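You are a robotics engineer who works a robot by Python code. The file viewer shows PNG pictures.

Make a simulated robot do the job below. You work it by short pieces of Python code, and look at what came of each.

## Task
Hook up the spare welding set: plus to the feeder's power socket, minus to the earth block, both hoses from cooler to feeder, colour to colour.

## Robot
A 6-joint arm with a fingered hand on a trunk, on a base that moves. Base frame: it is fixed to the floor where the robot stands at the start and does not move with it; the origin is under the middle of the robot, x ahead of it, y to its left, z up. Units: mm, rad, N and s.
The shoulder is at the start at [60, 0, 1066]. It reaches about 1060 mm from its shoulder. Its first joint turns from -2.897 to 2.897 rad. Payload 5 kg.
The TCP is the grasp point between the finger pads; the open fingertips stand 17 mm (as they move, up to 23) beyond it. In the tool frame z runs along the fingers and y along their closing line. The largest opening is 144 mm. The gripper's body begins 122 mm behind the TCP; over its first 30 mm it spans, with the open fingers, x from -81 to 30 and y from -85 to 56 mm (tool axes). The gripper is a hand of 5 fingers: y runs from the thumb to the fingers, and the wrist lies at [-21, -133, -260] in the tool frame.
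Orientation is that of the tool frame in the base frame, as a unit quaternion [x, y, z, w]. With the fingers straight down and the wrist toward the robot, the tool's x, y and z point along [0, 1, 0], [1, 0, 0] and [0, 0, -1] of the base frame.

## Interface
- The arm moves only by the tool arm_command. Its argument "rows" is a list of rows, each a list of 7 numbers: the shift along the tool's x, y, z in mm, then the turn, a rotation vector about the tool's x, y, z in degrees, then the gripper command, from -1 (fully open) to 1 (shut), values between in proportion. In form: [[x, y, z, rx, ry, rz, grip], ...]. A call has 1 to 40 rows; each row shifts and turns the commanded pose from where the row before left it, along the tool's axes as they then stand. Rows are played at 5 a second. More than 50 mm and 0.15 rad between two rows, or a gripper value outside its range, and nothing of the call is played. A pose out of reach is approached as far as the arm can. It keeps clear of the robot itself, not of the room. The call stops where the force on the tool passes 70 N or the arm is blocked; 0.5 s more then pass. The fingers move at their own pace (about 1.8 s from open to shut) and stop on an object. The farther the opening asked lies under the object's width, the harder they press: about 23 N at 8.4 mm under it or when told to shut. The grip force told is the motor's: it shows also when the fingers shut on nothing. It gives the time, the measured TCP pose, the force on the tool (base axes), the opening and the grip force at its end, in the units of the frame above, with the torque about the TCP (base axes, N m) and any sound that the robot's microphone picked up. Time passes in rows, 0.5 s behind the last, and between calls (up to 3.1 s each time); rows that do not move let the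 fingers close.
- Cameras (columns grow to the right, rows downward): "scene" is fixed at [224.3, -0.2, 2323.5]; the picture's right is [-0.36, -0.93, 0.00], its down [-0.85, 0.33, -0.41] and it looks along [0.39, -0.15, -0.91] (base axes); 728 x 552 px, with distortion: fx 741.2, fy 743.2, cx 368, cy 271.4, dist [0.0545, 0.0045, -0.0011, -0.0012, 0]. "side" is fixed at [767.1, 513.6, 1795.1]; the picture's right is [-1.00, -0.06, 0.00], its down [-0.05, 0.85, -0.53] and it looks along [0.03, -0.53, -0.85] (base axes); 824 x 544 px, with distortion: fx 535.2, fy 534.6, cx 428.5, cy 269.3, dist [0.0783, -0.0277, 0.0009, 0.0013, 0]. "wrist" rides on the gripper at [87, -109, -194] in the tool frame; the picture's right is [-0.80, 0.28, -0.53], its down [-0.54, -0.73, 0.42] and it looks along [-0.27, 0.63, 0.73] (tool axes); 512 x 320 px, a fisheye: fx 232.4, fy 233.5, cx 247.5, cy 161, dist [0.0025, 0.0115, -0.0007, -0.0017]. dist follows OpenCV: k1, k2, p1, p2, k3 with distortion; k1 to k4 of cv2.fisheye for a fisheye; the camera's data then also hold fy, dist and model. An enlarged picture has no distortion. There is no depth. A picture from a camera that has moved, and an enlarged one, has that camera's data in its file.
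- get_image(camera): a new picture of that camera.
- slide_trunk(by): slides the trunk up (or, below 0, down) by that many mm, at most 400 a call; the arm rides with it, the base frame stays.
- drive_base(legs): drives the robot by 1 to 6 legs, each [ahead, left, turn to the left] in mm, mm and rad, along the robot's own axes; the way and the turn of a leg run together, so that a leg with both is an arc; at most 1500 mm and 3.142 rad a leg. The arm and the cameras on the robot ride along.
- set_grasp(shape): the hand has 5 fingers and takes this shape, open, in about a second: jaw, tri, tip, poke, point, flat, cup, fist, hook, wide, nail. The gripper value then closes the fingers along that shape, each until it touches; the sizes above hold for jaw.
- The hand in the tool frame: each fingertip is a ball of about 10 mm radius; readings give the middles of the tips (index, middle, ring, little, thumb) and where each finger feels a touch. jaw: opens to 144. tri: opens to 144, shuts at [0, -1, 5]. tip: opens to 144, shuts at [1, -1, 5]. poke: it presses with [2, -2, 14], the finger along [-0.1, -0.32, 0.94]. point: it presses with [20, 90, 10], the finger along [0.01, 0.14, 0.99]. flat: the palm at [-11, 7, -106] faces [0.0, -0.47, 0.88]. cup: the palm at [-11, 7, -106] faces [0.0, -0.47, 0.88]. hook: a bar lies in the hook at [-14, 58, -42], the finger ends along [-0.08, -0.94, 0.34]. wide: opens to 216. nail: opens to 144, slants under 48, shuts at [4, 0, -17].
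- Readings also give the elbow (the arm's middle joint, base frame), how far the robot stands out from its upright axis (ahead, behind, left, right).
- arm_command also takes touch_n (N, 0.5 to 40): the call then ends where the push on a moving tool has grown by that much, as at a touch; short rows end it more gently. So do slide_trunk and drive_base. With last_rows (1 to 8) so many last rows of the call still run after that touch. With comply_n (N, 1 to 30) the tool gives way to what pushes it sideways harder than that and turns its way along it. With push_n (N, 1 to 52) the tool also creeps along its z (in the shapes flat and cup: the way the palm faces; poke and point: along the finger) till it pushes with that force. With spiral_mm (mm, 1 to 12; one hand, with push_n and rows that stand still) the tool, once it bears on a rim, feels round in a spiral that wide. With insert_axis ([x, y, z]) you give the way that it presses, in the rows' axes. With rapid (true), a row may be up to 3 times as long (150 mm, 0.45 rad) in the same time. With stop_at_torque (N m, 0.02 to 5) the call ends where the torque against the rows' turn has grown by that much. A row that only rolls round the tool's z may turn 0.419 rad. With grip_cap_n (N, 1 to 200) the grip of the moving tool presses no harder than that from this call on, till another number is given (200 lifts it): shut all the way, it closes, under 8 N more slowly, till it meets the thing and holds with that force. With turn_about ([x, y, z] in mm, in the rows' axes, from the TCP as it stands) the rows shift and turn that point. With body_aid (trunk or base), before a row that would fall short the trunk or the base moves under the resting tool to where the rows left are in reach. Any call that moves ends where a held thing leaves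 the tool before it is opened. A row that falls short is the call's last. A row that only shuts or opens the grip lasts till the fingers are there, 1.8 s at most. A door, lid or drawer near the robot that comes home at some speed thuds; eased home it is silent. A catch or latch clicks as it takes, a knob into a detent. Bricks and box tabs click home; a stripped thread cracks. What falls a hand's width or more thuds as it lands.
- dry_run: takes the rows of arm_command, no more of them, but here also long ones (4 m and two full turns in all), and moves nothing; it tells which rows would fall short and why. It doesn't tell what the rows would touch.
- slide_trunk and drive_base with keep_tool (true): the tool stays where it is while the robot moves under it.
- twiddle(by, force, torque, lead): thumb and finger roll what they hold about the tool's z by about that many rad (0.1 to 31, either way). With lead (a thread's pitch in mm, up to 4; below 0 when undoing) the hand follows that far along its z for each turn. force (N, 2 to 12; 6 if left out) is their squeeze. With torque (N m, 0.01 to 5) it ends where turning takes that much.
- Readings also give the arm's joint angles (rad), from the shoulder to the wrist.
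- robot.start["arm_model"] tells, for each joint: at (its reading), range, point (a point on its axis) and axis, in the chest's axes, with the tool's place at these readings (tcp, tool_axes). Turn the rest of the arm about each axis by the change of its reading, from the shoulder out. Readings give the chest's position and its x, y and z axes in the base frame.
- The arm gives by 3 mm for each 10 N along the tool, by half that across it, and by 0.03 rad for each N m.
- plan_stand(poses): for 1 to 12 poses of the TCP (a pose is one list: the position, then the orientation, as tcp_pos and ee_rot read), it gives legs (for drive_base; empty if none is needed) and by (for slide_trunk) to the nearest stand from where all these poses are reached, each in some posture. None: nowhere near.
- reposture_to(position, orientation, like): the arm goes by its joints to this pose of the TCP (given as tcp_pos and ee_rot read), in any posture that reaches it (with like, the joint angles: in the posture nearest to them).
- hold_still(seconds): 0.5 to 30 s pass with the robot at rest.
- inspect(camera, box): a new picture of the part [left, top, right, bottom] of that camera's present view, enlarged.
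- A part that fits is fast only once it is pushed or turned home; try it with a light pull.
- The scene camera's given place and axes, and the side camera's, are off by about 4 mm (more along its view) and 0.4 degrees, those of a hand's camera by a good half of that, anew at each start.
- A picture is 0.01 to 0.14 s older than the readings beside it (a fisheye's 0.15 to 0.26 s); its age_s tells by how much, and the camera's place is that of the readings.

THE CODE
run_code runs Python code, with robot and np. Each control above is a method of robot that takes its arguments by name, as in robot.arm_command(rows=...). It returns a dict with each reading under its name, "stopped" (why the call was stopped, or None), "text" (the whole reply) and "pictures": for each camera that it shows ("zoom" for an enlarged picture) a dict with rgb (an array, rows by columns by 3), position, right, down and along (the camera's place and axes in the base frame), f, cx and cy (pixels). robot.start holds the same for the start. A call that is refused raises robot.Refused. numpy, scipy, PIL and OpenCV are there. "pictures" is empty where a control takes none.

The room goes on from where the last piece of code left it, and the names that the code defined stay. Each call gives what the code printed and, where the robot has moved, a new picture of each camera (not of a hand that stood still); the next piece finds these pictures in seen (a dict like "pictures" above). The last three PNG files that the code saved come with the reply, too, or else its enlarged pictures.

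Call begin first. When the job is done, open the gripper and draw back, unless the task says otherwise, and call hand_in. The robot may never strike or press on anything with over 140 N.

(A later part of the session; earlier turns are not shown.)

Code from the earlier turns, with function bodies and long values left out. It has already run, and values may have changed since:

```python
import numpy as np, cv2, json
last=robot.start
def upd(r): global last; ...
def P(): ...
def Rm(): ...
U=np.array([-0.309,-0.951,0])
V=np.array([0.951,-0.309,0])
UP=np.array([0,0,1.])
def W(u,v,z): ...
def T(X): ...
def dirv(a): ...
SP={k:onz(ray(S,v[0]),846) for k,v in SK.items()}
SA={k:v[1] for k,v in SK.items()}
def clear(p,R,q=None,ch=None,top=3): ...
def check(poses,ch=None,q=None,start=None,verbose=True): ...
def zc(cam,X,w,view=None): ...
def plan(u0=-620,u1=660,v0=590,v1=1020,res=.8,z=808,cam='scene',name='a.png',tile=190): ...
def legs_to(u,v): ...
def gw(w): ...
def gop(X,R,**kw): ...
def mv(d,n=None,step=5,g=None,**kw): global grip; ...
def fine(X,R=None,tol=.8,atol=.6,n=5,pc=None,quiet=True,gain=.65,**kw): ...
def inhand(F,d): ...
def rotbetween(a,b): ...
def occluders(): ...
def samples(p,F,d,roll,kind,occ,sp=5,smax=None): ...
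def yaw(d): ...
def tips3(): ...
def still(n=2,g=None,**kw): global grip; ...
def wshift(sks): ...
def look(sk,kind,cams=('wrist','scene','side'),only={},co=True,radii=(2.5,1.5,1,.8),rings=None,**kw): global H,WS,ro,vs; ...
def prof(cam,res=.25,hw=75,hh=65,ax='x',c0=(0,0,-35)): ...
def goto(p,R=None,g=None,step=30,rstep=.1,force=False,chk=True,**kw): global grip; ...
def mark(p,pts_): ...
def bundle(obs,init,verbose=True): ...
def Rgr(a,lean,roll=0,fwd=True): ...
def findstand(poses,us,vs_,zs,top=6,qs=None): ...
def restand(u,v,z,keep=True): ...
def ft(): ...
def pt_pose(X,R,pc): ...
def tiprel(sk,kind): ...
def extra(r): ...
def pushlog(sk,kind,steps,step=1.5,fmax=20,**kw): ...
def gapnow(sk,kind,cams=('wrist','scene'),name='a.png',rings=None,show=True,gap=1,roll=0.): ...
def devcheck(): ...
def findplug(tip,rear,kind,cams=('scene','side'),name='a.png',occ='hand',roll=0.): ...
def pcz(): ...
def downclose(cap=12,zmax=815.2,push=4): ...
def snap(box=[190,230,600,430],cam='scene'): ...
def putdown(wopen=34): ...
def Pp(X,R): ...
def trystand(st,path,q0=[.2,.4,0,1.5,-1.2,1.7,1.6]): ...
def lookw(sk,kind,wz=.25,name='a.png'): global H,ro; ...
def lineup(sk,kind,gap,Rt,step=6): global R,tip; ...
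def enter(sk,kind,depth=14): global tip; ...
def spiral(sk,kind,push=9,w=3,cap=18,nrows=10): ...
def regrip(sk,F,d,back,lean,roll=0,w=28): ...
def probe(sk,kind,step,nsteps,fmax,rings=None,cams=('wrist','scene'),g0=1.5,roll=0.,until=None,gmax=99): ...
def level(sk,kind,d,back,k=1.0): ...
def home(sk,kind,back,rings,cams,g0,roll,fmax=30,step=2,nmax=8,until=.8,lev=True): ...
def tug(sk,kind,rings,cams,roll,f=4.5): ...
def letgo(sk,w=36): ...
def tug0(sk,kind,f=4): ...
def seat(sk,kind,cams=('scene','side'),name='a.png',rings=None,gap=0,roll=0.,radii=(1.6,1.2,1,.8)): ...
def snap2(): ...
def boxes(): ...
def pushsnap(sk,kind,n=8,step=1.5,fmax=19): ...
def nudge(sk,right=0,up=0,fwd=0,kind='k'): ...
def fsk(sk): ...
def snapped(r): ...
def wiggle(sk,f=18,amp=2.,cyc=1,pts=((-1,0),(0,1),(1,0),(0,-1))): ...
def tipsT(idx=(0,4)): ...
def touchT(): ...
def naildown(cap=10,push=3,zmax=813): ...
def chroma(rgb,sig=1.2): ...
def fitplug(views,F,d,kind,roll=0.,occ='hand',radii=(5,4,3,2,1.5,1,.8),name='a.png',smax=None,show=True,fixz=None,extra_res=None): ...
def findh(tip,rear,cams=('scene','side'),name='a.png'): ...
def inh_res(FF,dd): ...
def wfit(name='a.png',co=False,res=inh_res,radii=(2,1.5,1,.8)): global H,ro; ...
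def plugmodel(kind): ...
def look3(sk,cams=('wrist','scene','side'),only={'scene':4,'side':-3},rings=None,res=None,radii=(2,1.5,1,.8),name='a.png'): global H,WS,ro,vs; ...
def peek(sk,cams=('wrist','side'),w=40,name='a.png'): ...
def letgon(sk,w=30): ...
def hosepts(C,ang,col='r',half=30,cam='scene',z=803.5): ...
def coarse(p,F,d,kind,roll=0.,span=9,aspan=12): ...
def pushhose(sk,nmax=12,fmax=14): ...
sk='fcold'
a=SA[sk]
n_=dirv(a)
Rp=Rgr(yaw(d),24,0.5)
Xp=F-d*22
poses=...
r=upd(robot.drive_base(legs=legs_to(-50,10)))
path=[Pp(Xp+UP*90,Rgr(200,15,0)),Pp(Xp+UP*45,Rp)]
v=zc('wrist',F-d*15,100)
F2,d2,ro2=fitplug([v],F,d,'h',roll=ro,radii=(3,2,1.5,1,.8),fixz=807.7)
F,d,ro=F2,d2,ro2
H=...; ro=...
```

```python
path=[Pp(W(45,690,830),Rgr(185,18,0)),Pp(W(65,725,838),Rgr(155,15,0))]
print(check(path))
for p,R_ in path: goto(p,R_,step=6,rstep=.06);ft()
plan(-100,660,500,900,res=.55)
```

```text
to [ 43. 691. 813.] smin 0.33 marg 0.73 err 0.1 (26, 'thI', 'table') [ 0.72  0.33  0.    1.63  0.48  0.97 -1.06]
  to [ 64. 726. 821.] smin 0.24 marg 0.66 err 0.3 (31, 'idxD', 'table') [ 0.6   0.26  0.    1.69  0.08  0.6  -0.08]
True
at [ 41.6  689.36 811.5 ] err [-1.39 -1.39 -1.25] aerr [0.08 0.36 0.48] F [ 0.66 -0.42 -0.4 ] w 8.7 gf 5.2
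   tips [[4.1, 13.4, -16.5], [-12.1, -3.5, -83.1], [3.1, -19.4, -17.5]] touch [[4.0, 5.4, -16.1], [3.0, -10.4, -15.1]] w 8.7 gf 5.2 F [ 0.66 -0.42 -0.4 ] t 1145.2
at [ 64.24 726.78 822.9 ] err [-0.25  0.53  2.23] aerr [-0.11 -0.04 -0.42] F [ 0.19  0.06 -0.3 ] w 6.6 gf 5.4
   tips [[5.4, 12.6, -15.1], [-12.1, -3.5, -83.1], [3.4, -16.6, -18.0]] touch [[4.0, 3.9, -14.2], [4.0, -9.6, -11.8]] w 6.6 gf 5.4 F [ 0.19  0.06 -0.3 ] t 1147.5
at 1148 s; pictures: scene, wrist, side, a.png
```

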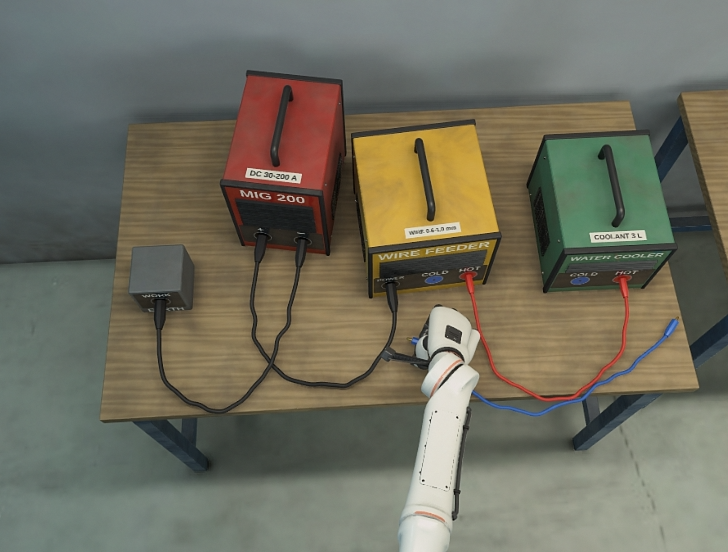

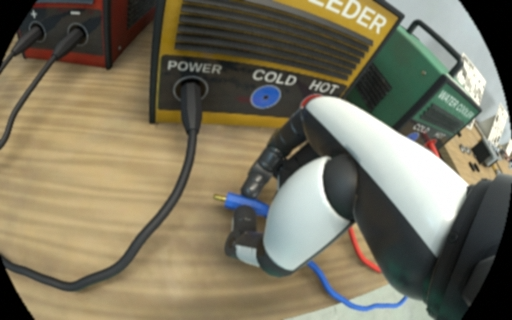

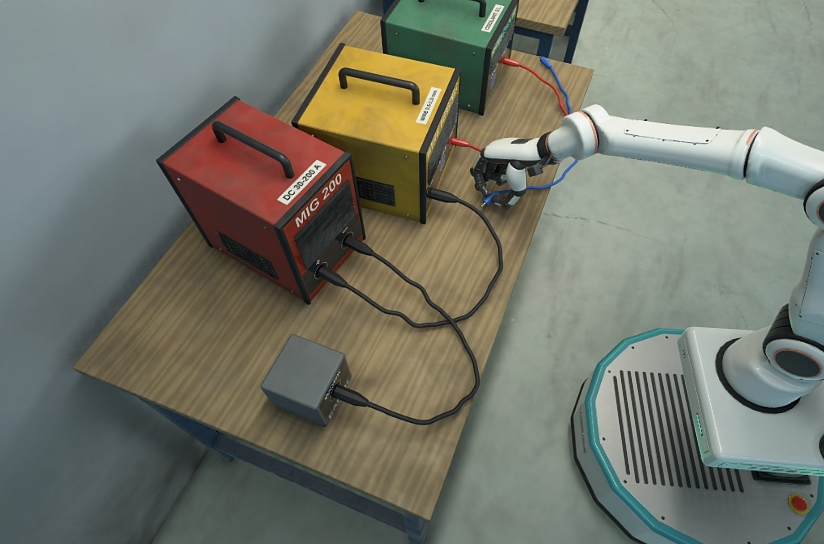

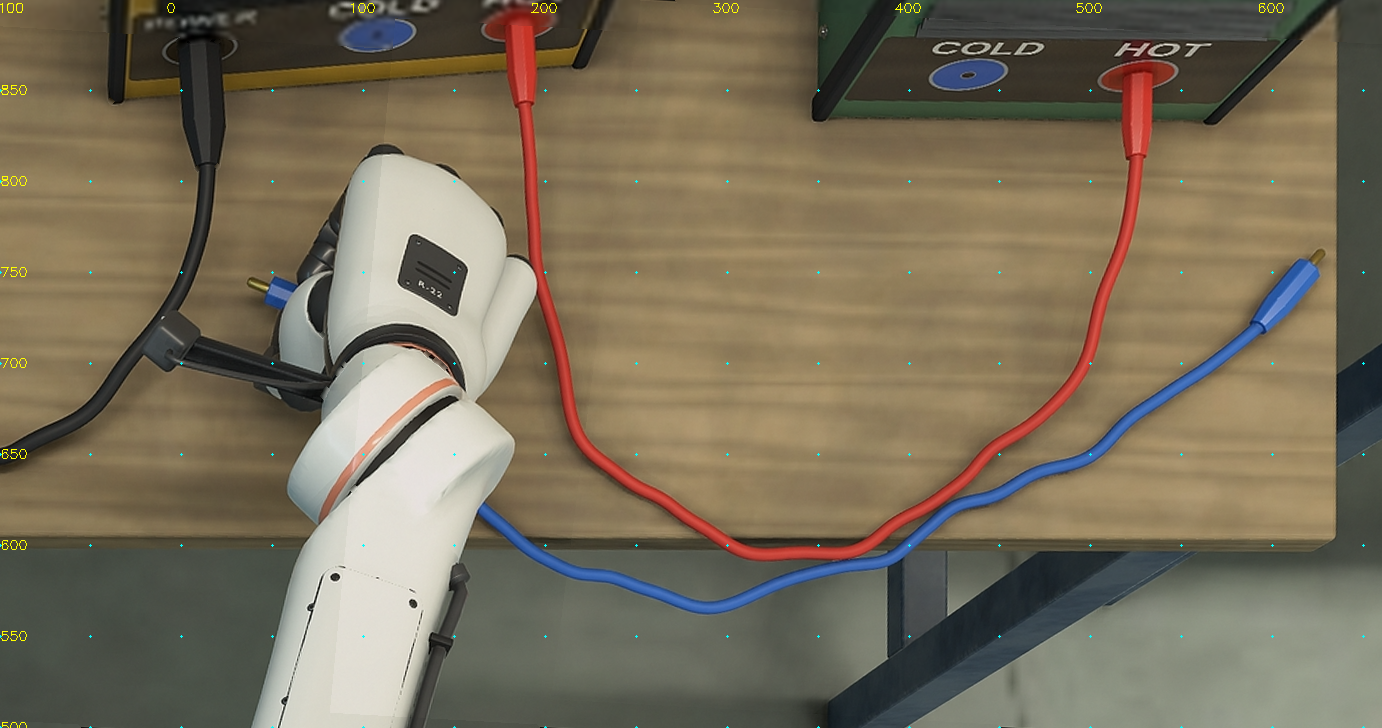

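```python
path=[Pp(W(88,755,846),Rgr(122,17,0)),Pp(SP[sk]-n_*68-UP*4,Rgr(a,24,0))]
print(check(path))
for p,R_ in path: goto(p,R_,step=6,rstep=.06);ft()
wfit(co=True,name='c.png');tiprel(sk,'h')
look3(sk,rings=['fcold'],radii=(3,2,1.5,1,.8),only={'scene':0,'side':-5},name='b.png')
```

```text
to [ 88. 757. 829.] smin 0.23 marg 0.66 err 0.1 (41, 'idxD', 'table') [ 0.47  0.32  0.    1.6  -0.72  0.75  1.09]
  to [108. 793. 839.] smin 0.29 marg 0.75 err 0.1 (44, 'cam', 'feedg') [ 0.39  0.46  0.    1.41 -1.05  1.07  1.64]
True
at [ 88.12 757.46 828.7 ] err [ 0.15  0.65 -0.02] aerr [ 0.25 -0.43  0.22] F [-0.13 -0.25  0.1 ] w 6.1 gf 4.8
   tips [[4.9, 10.6, -16.5], [-11.9, -3.9, -83.8], [4.6, -16.8, -17.7]] touch [[1.6, 4.3, -11.5], [3.1, -8.8, -10.6]] w 6.1 gf 4.8 F [-0.13 -0.25  0.1 ] t 1150.0
at [107.4  792.64 839.7 ] err [-0.37 -0.84  0.68] aerr [-0.05  0.04  0.2 ] F [ 0.07  0.44 -1.5 ] w 4.9 gf 5.3
   tips [[4.9, 11.3, -15.4], [-12.4, -3.5, -83.5], [4.6, -16.8, -17.7]] touch [[3.8, 3.9, -12.5], [2.8, -9.1, -11.3]] w 4.9 gf 5.3 F [ 0.07  0.44 -1.5 ] t 1152.3
fit F [104.12 810.75 850.26] yaw 94.5 pitch 2.7 roll -24.5 good 0.93
  H [21.19 -1.85 -2.59] yaw/pitch in hand [-0.04 21.24] pinch back 20.4 axis off pinch [-2.55  0.91  6.57] gf 5.2
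  tip right -1.4 up -9.1 ahead -34.3 | face right -1.3 up -9.7 ahead -46.8 | dir right -0.2 up 2.7 deg
  wshift [ 0.4  -0.59 -0.02] ['fcold']
fit F [105.15 810.44 849.87] yaw 95.4 pitch 4.0 roll -14.3 good 1.00
  H [21.25 -1.19 -2.16] [-0.91 19.95]
  tip right -0.6 up -9.2 ahead -34.7 | face right -0.3 up -10.1 ahead -47.2 | dir right -1.1 up 4.0 deg
at 1153 s; pictures: scene, wrist, side, c.png, b.png
```

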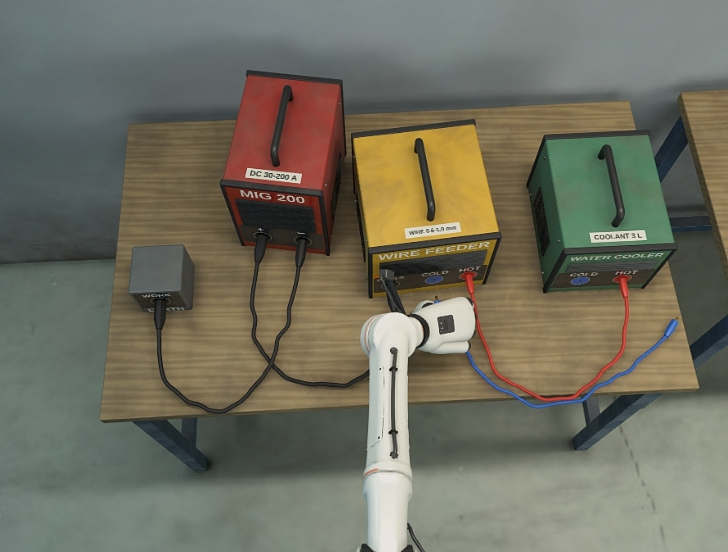

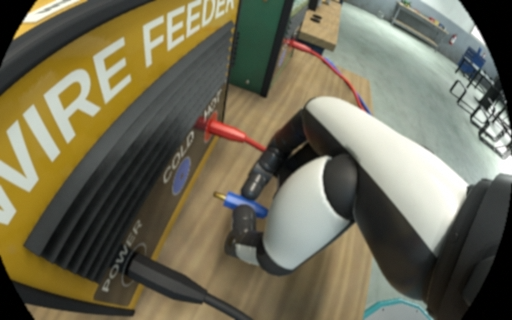

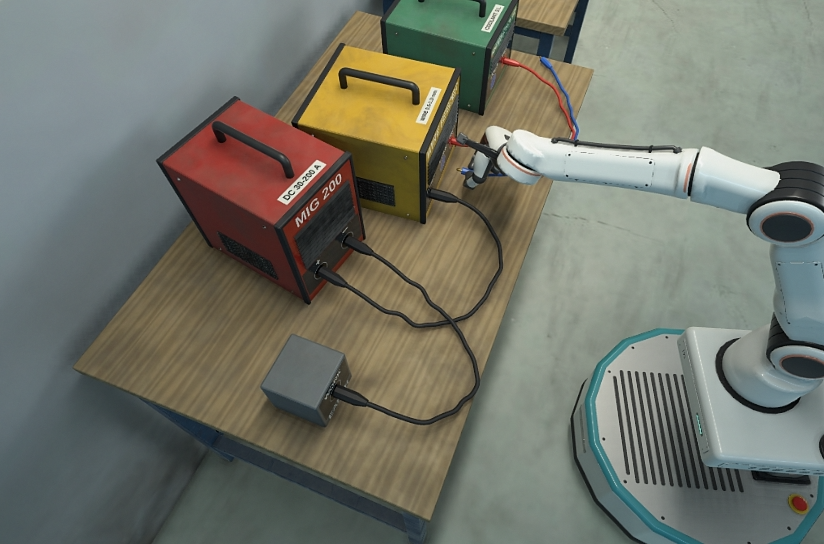

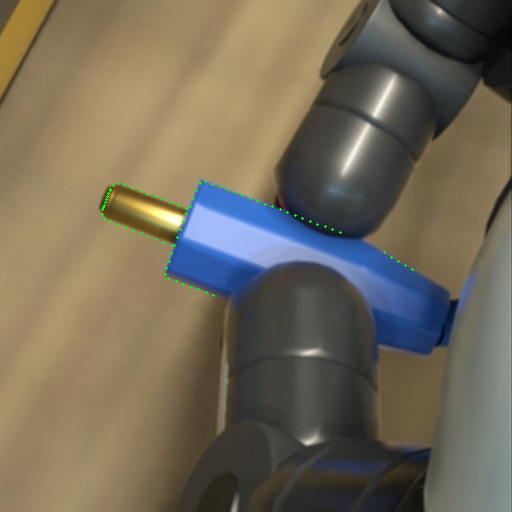

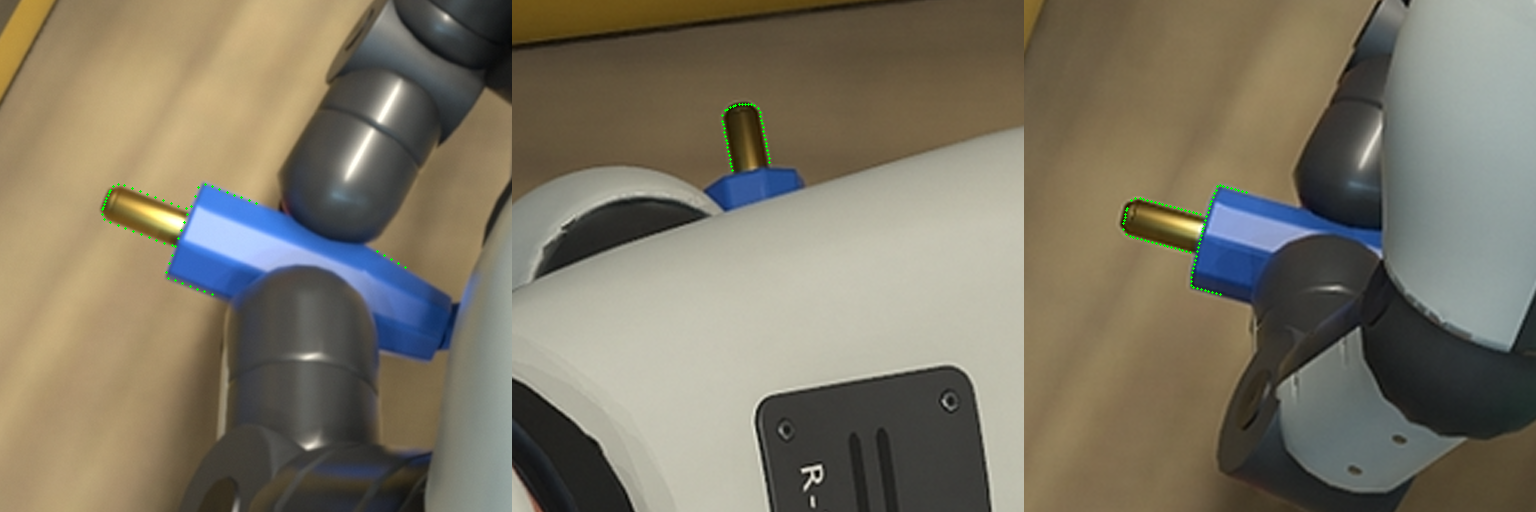

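```python
R=rotbetween(Rm()@H[1],n_)@Rm();tip=H[0]+H[1]*12.5
print(clear(pt_pose(SP[sk],R,H[0]),R,top=4))
goto(pt_pose(SP[sk]-n_*16,R,tip),R,step=4,rstep=.03);fine(SP[sk]-n_*8,R,pc=tip,n=2);fine(SP[sk]-n_*2.8,R,pc=tip,n=3,touch_n=3);ft()
upd(robot.hold_still(seconds=.5));tiprel(sk,'h');peek(sk,cams=('wrist','scene','side'))
```

```text
[(11, 'idxP', 'feedg'), (13, 'idxD', 'feed'), (66, 'thI', 'table'), (83, 'cam', 'feedh')]
at [106.97 811.43 850.3 ] err [ 0.56  1.48 -0.39] aerr [-0.12  0.09 -0.07] F [-0.41 -0.34  0.1 ] w 4.9 gf 5.3
fine: err [ 0.76  0.09 -1.19] aerr [-0.01  0.11 -0.06] F [ 0.06 -0.82 -0.2 ] n 1
fine: err [-1.17  2.04  0.11] aerr [-0.01  0.11 -0.06] F [-0.19 -0.38 -0.4 ] n 2
   tips [[4.9, 11.3, -15.4], [-11.9, -2.9, -82.6], [4.6, -16.8, -17.7]] touch [[3.5, 4.1, -12.0], [1.6, -8.5, -12.0]] w 4.9 gf 4.9 F [-0.19 -0.38 -0.4 ] t 1158.6
  tip right -1.0 up 0.0 ahead -0.7 | face right -1.0 up 0.0 ahead -13.2 | dir right 0.1 up -0.0 deg
at 1159 s; pictures: scene, wrist, side, a.png
```

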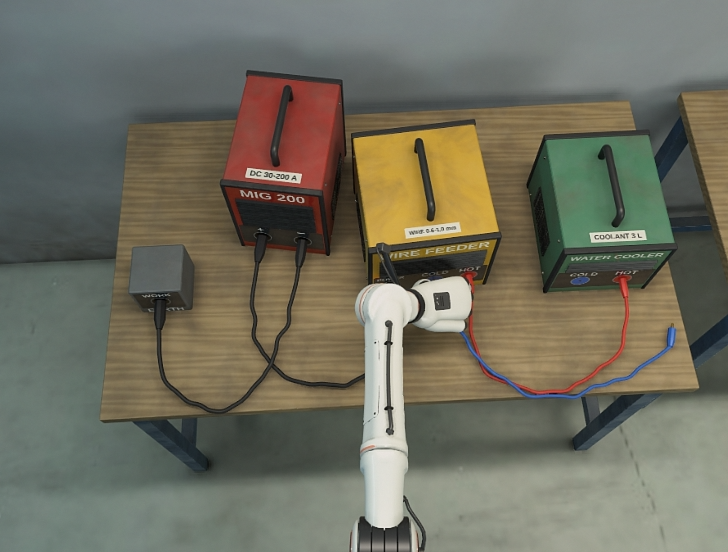

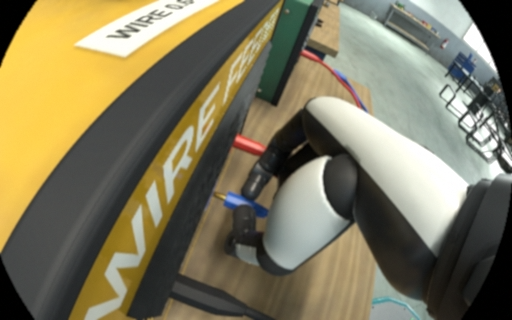

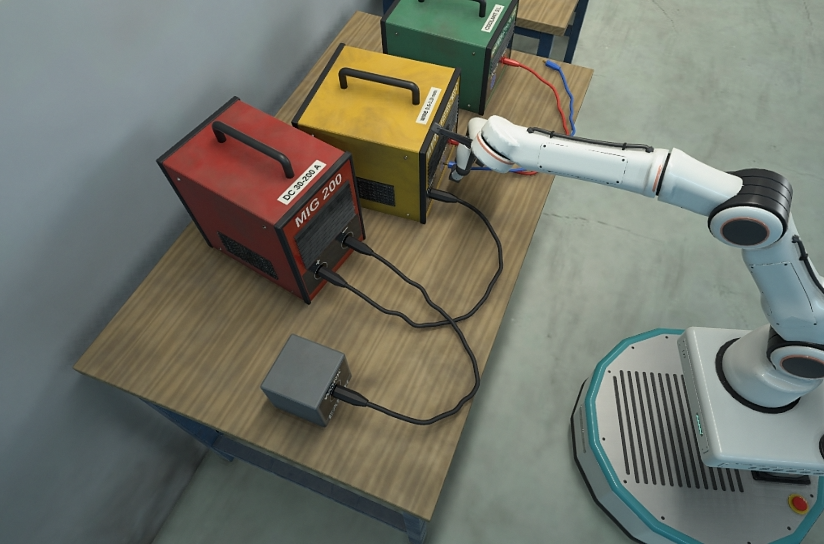

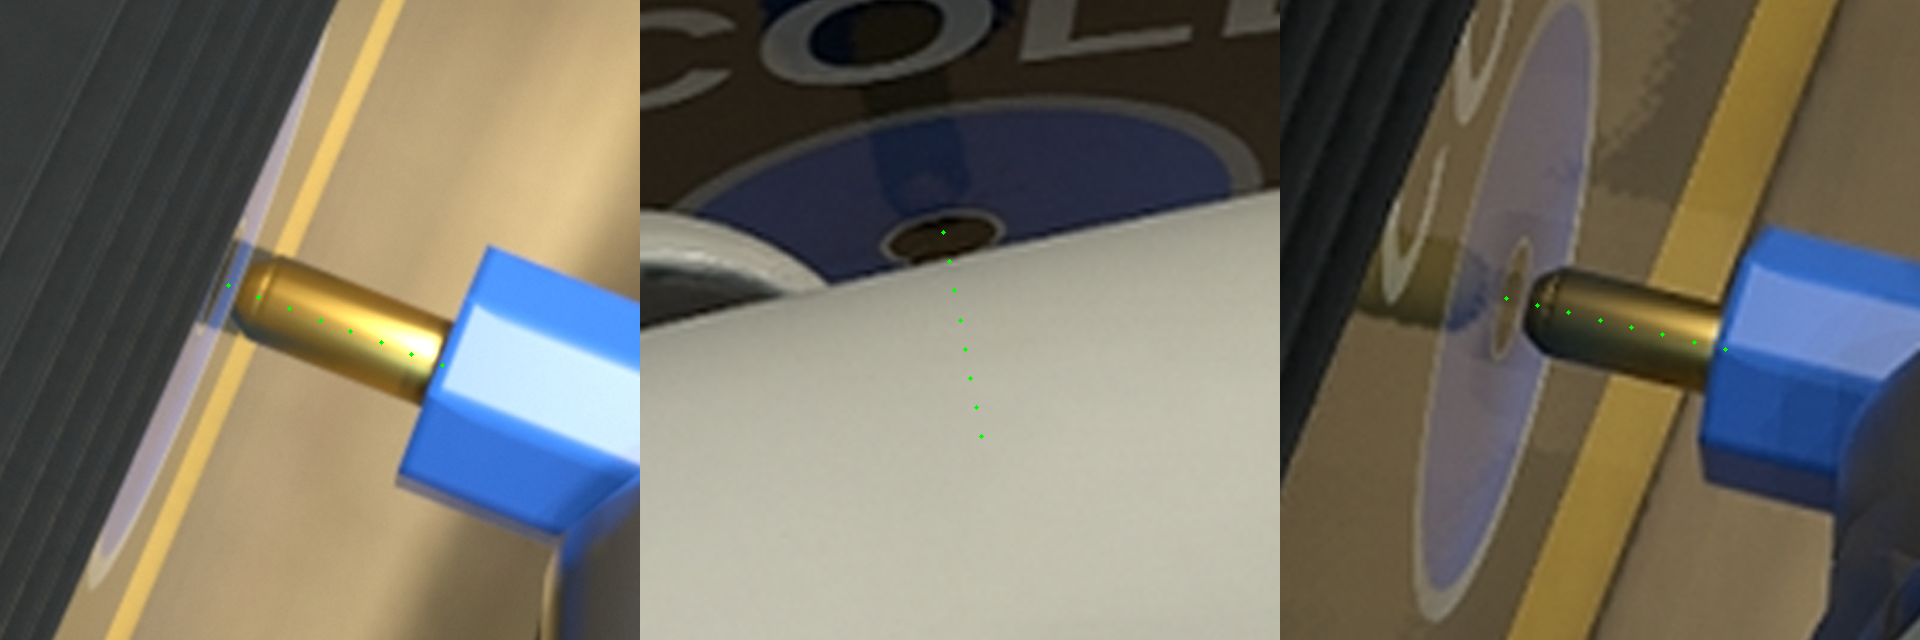

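```python
r=mv(n_*8,step=.8,touch_n=2.5);x=tiprel(sk,'h');print(extra(r));ft()
upd(robot.hold_still(seconds=.5));peek(sk,name='b.png')
if x[2]>2.5:
    got=pushhose(sk);print(got);ft();upd(robot.hold_still(seconds=.5));peek(sk);print(clear(P(),Rm()))
```

```text
at [105.71 829.21 851.  ] F [ 0.87 -2.03 -0.7 ] w 3.7 gf 11.2 stop stopped in row 10: the force on the tool changed by as much as was asked; the commanded pose now lies on the row's line, as far along as the tool got
  tip right 0.8 up 0.3 ahead 3.3 | face right 0.8 up 0.3 ahead -9.2 | dir right 0.1 up -0.0 deg
["stopped in row 10: the force on the tool changed by as much as was asked; the commanded pose now lies on the row's line, as far along as the tool got"]
   tips [[4.9, 11.3, -15.4], [-11.8, -2.9, -83.6], [3.0, -16.5, -18.1]] touch [[4.0, 4.5, -10.2], [6.2, -9.9, -8.6]] w 3.7 gf 11.2 F [ 0.87 -2.03 -0.7 ] t 1161.7
nudge (0, 0.1, 1.3) face ahead -8.9 right 0.9 up -0.0 | F along -3.0 right -0.2 up -0.0 []
nudge (0, 0.1, 1.3) face ahead -6.8 right -0.2 up 0.1 | F along -4.8 right 0.4 up -0.7 []
nudge (0, 0.1, 1.3) face ahead -6.0 right 0.1 up 0.1 | F along -3.0 right 0.1 up -0.6 []
nudge (0, 0.1, 1.3) face ahead -4.6 right 0.4 up -0.2 | F along -5.6 right 0.7 up -0.8 []
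nudge (0.1, 0.3, 1.2) face ahead -4.4 right 0.3 up 0.5 | F along -6.5 right -0.7 up -0.6 []
    gf 18.3 [0.05 0.02 0.05] [2.6, 5.2, -9.1] [4.8, -9.4, -9.1]
nudge (-0.6, -0.1, 1.2) face ahead -4.1 right 0.0 up 0.2 | F along -8.1 right 0.8 up -0.4 []
    gf 18.3 [ 0.09 -0.    0.01] [4.1, 5.3, -8.8] [2.4, -9.0, -9.0]
nudge (0.7, 0.3, 1.2) face ahead -2.2 right -1.0 up 0.4 | F along -9.8 right -1.0 up -0.1 []
    gf 17.7 [0.12 0.03 0.03] [2.5, 5.0, -9.3] [4.2, -9.0, -9.0]
nudge (0.3, -0.2, 1.2) face ahead -1.5 right -0.2 up -0.1 | F along -11.1 right -1.1 up -0.4 []
    gf 17.7 [ 0.12 -0.    0.09] [1.9, 5.5, -9.5] [5.0, -9.2, -9.2]
nudge (-0.7, -0.0, 1.2) face ahead -0.7 right -1.7 up -0.9 | F along -12.0 right -0.7 up -0.3 []
    gf 17.5 [ 0.1   0.05 -0.01] [1.4, 4.3, -9.9] [3.3, -9.4, -9.0]
nudge (-0.1, 0.3, 1.2) face ahead 0.7 right -0.6 up 0.8 | F along -8.9 right 0.2 up -0.0 []
    gf 17.1 [ 0.1   0.   -0.01] [3.8, 4.7, -9.9] [2.8, -8.6, -9.3]
nudge (0.0, 0.1, 1.2) face ahead 3.9 right -1.0 up 0.7 | F along -9.1 right 0.6 up -1.4 ['heard: snap']
    gf 18.1 [ 0.06 -0.02  0.  ] [3.7, 5.0, -10.0] [3.0, -9.4, -8.8]
True
   tips [[4.9, 11.3, -15.4], [-12.0, -3.7, -84.0], [2.9, -15.8, -17.6]] touch [[3.7, 5.0, -10.0], [3.0, -9.4, -8.8]] w 4.2 gf 18.1 F [ 0.85 -8.77 -1.4 ] t 1173.0
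[(7, 'idxP', 'feedg'), (9, 'idxD', 'feed'), (67, 'idxD', 'table')]
at 1174 s; pictures: scene, wrist, side, b.png, a.png
```

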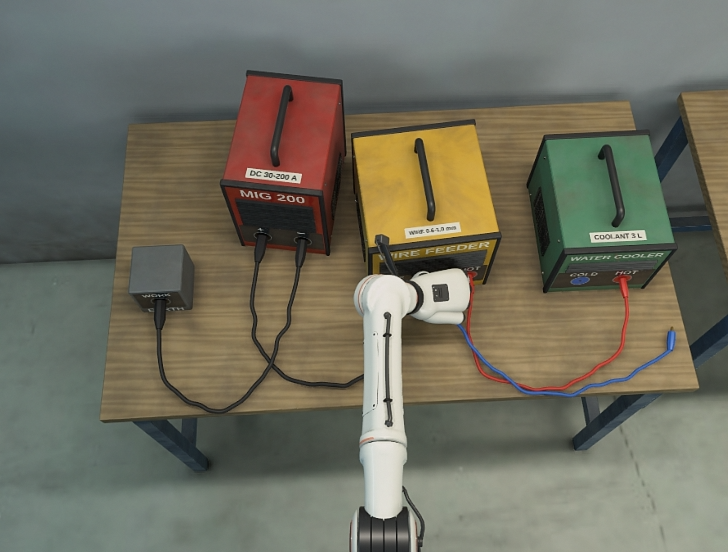

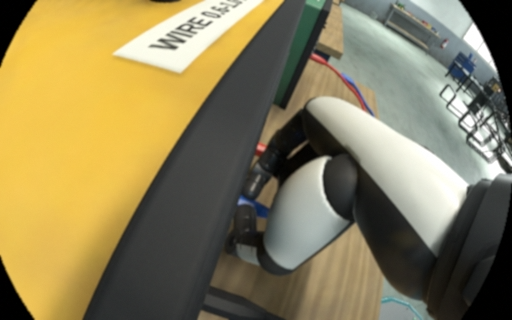

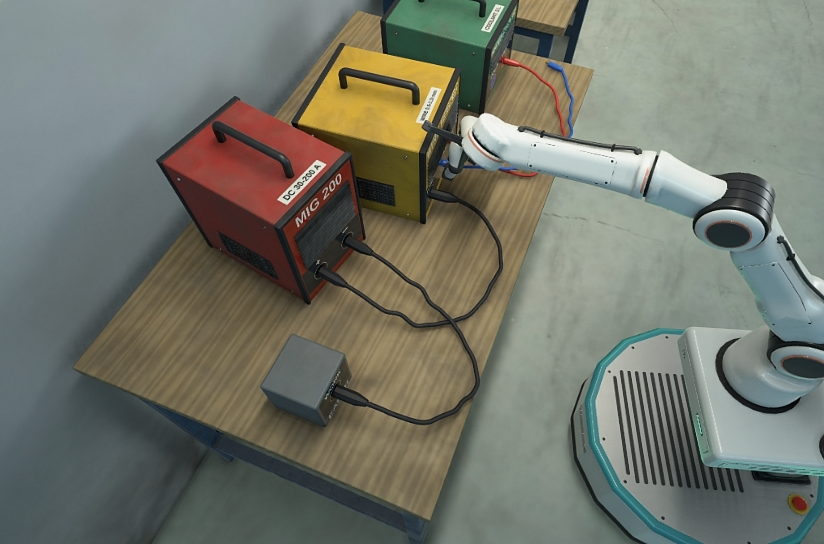

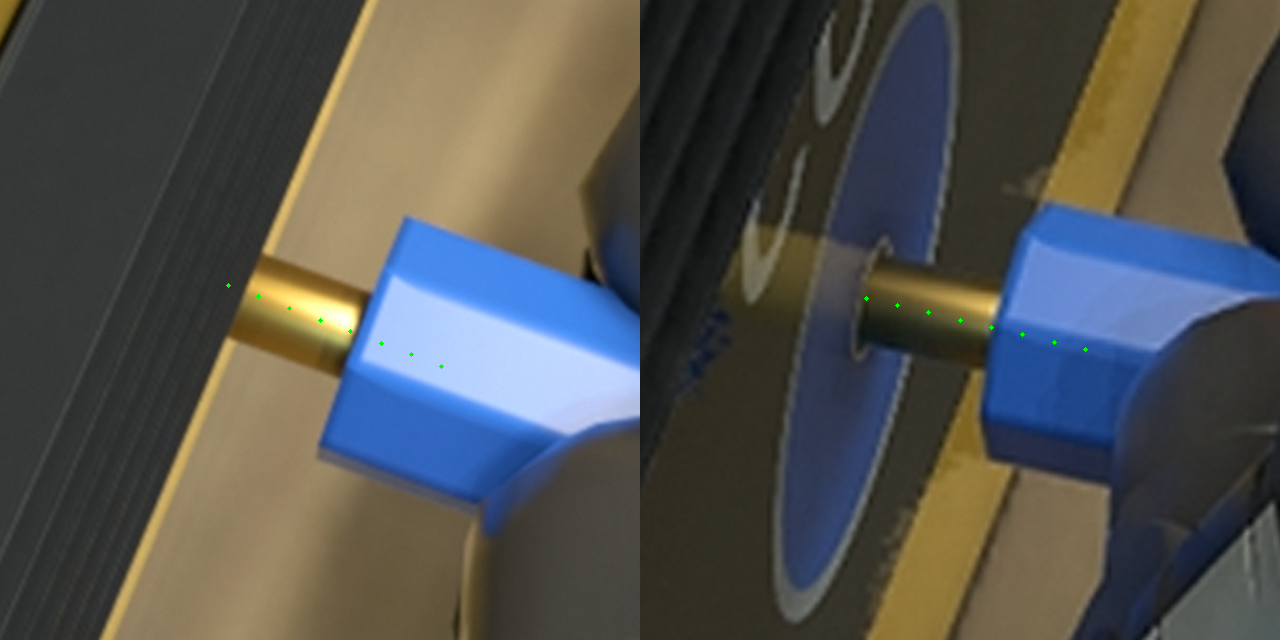

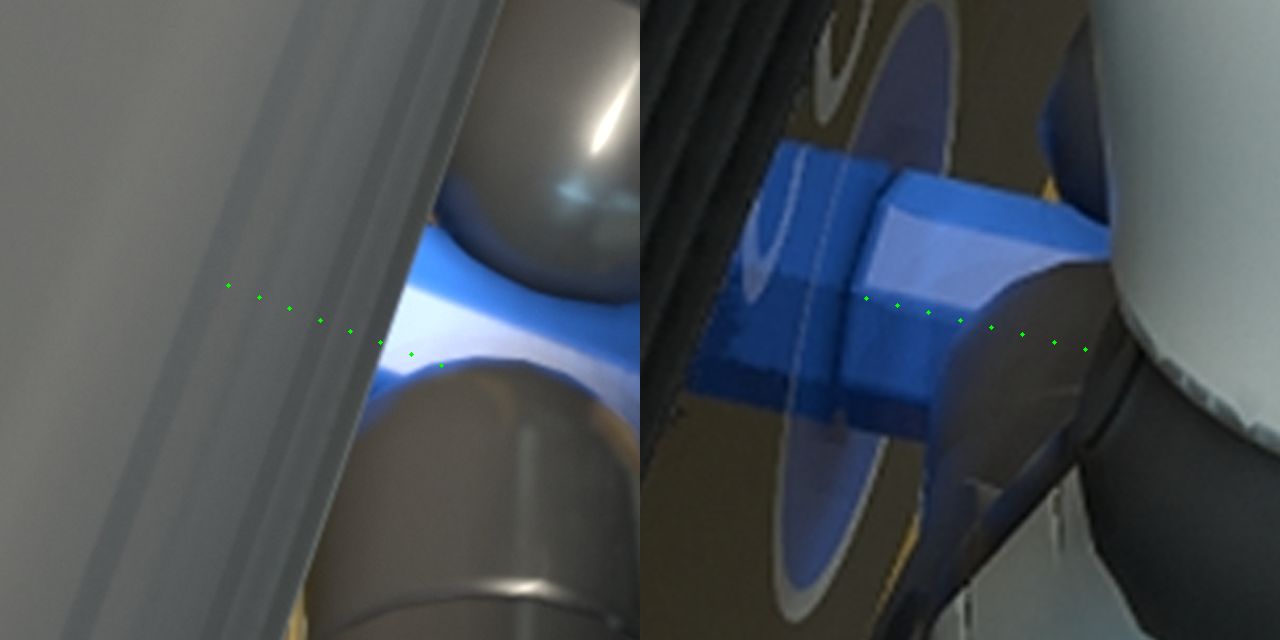

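```python
nudge(sk,0,0,.8);tug0(sk,'h',f=3)
letgon(sk,w=27)
gop(W(130,680,1000),Rgr(100,10,0),step=20,rstep=.07)
r=upd(robot.drive_base(legs=legs_to(300,30)));print(r['stopped'],T(last['chest position']),T(P()))
peek(sk,cams=('scene','side'),w=70)
plan(-100,660,520,900,res=.5,name='b.png')
```

```text
nudge (0, 0, 0.8) face ahead 3.9 right -1.0 up 0.7 | F along -9.3 right 0.3 up -0.5 []
face ahead 3.3 right -1.3 up 0.4 | F along -3.3 right 1.8 up -1.1 gf 17.7 tipx [4.9, -12.0, 4.5] []
face ahead 2.1 right -0.9 up -0.9 | F along -1.3 right 1.1 up -1.4 gf 18.1 tipx [4.9, -12.0, 4.2] []
face ahead 1.6 right -1.2 up -0.7 | F along 2.3 right 1.9 up -2.1 gf 18.0 tipx [4.9, -12.0, 5.5] []
face ahead 1.7 right -0.7 up 0.1 | F along 5.1 right 1.7 up -2.6 gf 17.4 tipx [4.9, -12.0, 5.3] []
face ahead 2.1 right -0.7 up 0.1 | F along 0.6 right 1.0 up -2.1 gf 17.8 tipx [4.9, -12.0, 5.3] []
[] []
at [102.8  832.68 857.5 ] F [ 0.22 -0.03  0.3 ] w 27.0 gf 0.0 stop None
at [105.23 819.38 886.2 ] F [-0.47  0.48  0.  ] w 27.0 gf 0.0 stop None
at [105.44 789.27 915.3 ] F [ 0.89  0.18 -0.8 ] w 27.0 gf 0.1 stop None
at [131.88 680.73 984.  ] err [0.82 1.13 1.35] aerr [ 0.31  0.22 -0.17] F [-0.53  0.35  0.2 ] w 27.0 gf 0.1
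None [299.2   24.04 852.4 ] [481.64 693.13 983.7 ]
at 1189 s; pictures: scene, wrist, side, a.png, b.png
```

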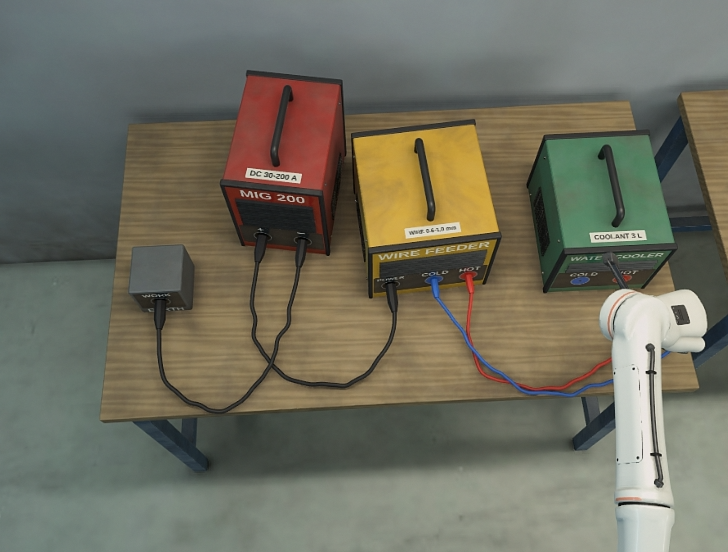

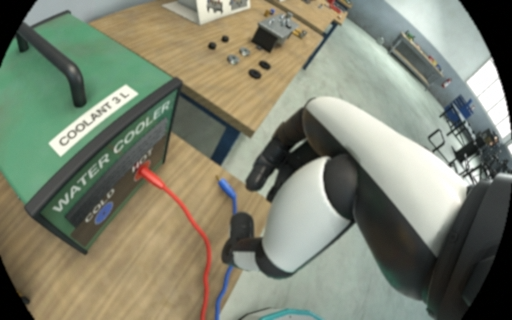

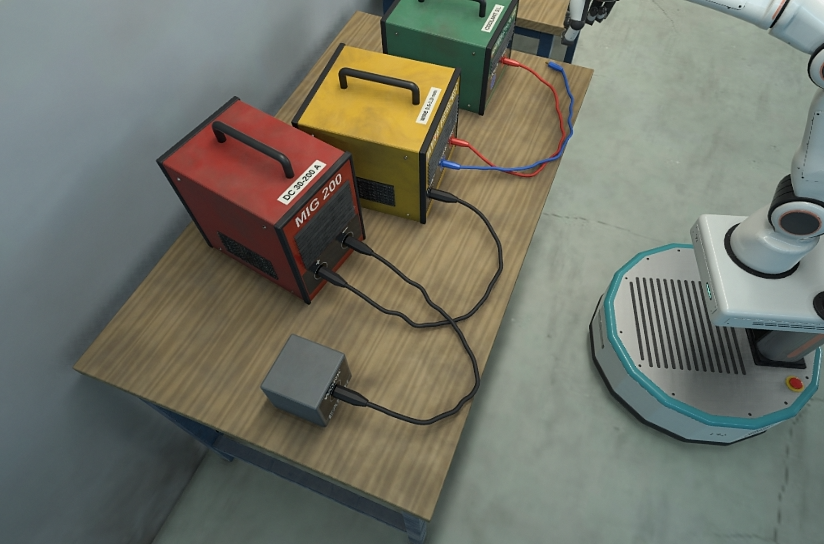

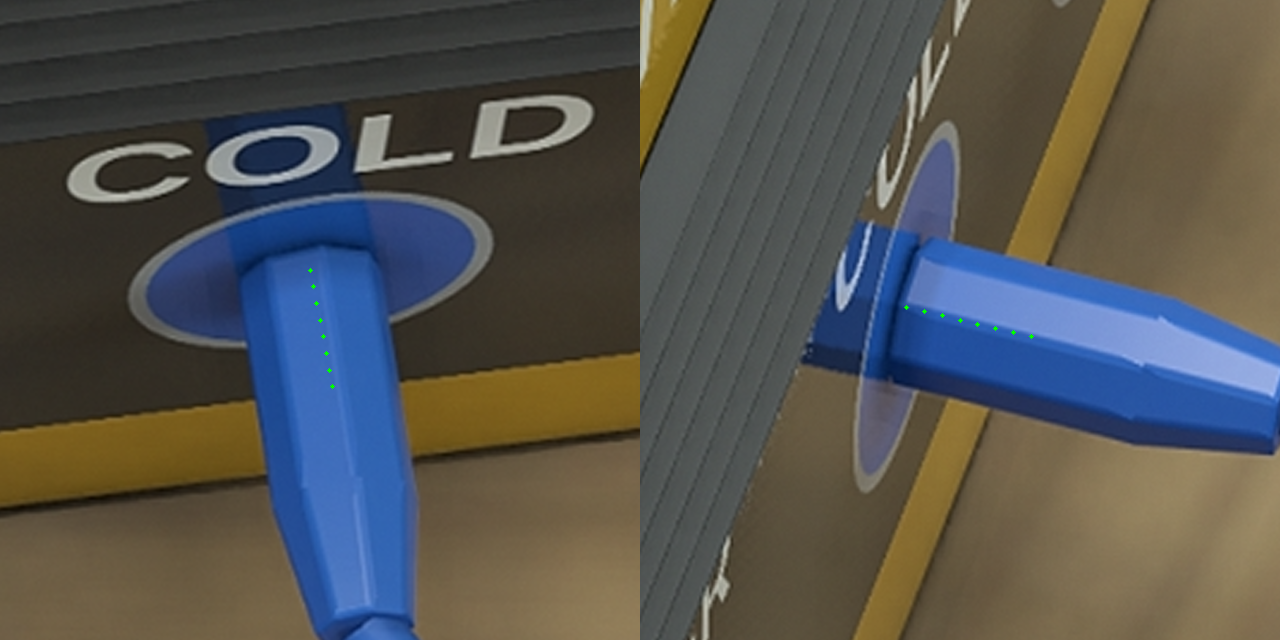

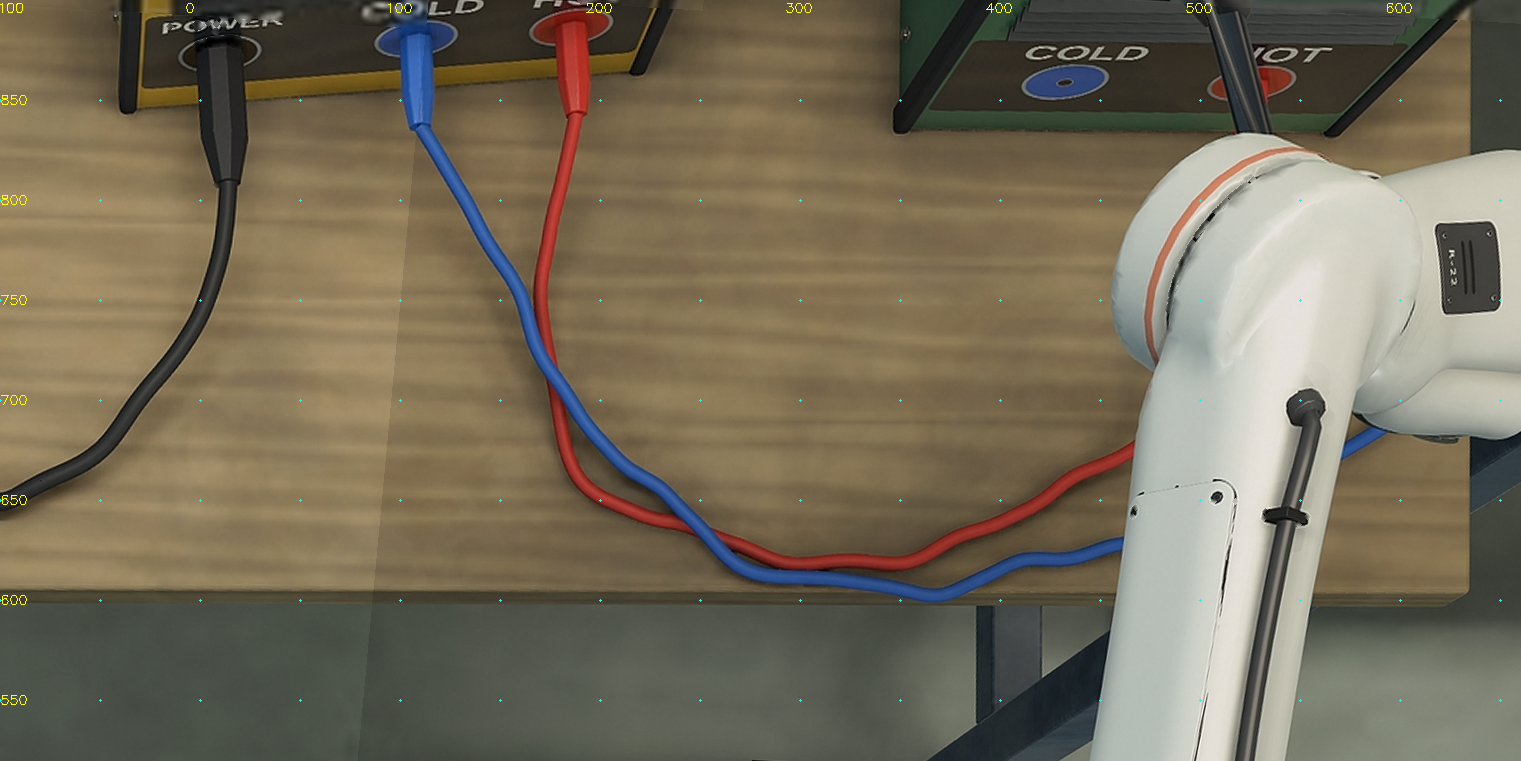

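```python
gop(W(330,680,990),Rgr(100,10,0),step=30)
plan(400,660,600,860,res=.3,name='b.png')
```

```text
at [330.22 677.68 973.1 ] err [-0.82 -1.93  0.45] aerr [-0.17 -0.26 -0.08] F [-0.   -0.32  0.3 ] w 27.1 gf 0.0
at 1192 s; pictures: scene, wrist, side, b.png
```

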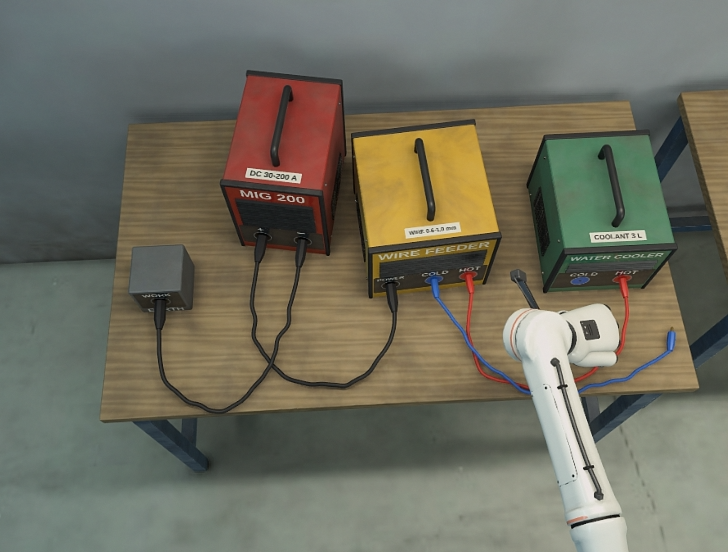

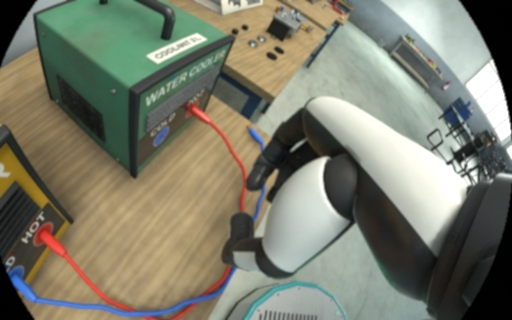

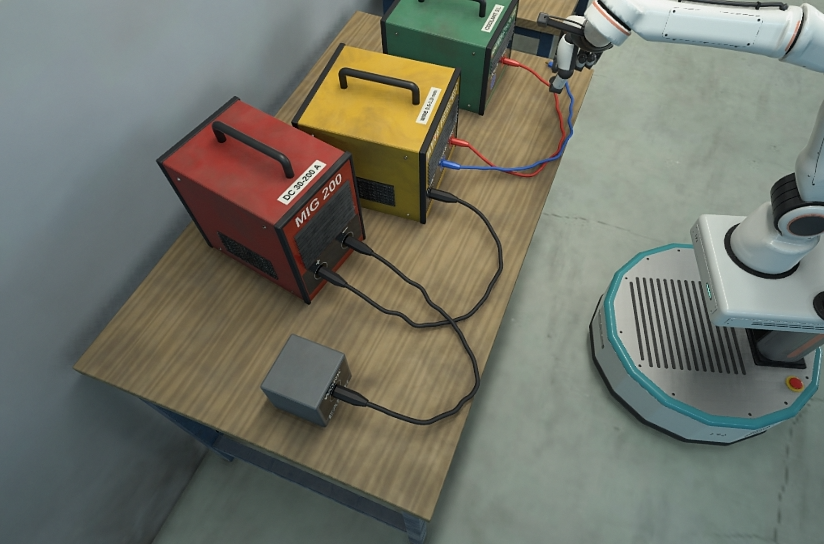

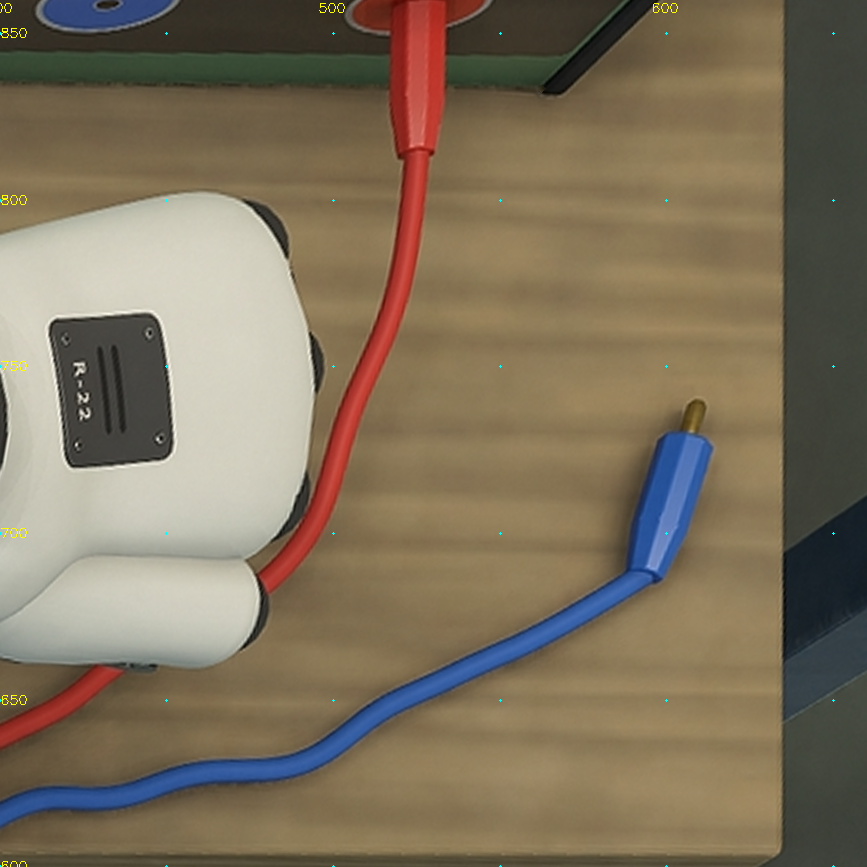

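```python
sk='ccold';a=SA[sk];n_=dirv(a);e_=dirv(a-90)
F,d,ro=findh((609,740),(594,687),cams=('scene','wrist'))
Rp=Rgr(yaw(d),24,0.5);Xp=F-d*22
poses=[Pp(Xp+UP*50,Rp),Pp(Xp+UP*3,Rp),Pp(W(570,705,862),Rgr(76,24,0)),Pp(W(480,715,872),Rgr(82,24,0)),Pp(W(420,745,862),Rgr(88,24,0)),Pp(SP[sk]-n_*68,Rgr(a,24,0)),Pp(SP[sk]-n_*19,Rgr(a,20,0))]
print(check([Pp(W(560,690,930),Rgr(80,20,0))]+poses))
res=findstand(poses,[200,300,400,500],[0,60],[860,950],qs=last['joint angles'],top=6)
```

```text
fit F [605.83 726.97 808.02] yaw 72.1 pitch -0.8 roll -2.8 good 0.99
  to [561. 692. 913.] smin 0.32 marg 0.58 err 0.0 (126, 'thI', 'coolg') [ 0.54  0.27  0.    1.48 -1.07  1.32  1.48]
  to [601. 709. 841.] smin 0.33 marg 0.72 err 0.0 (56, 'thI', 'table') [ 0.57  0.39  0.    1.51 -1.14  1.21  1.78]
  to [601. 709. 794.] smin 0.33 marg 0.83 err 0.0 (9, 'thI', 'table') [ 0.57  0.43  0.    1.57 -1.17  1.12  1.9 ]
  to [572. 708. 845.] smin 0.33 marg 0.74 err 0.0 (60, 'thI', 'table') [ 0.54  0.34  0.    1.57 -1.12  1.17  1.77]
  to [481. 718. 855.] smin 0.34 marg 0.68 err 0.0 (63, 'thI', 'table') [ 0.4   0.28  0.    1.63 -1.14  1.2   1.79]
  to [421. 749. 845.] smin 0.34 marg 0.70 err 0.0 (60, 'thI', 'table') [ 0.31  0.32  0.    1.6  -1.13  1.18  1.8 ]
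  to [416. 772. 843.] smin 0.33 marg 0.78 err 0.0 (58, 'thI', 'table') [ 0.3   0.38  0.    1.52 -1.12  1.18  1.76]
  to [416. 820. 843.] smin 0.28 marg 0.96 err 0.1 (7, 'idxP', 'coolg') [ 0.3   0.56  0.    1.22 -1.11  1.34  1.57]
True
(0.32, 0.32, 0.68, 400, 60, 950, (250, 'fore', 'feedg'))
(0.31, 0.31, 0.68, 300, 60, 950, (250, 'fore', 'feedg'))
(0.31, 0.31, 0.65, 500, 60, 950, (250, 'fore', 'feedg'))
(0.31, 0.31, 0.58, 400, 60, 860, (250, 'fore', 'feedg'))
(0.31, 0.31, 0.58, 300, 60, 860, (250, 'fore', 'feedg'))
(0.3, 0.3, 0.64, 200, 60, 860, (250, 'fore', 'feedg'))
at 1192 s; pictures: a.png
```

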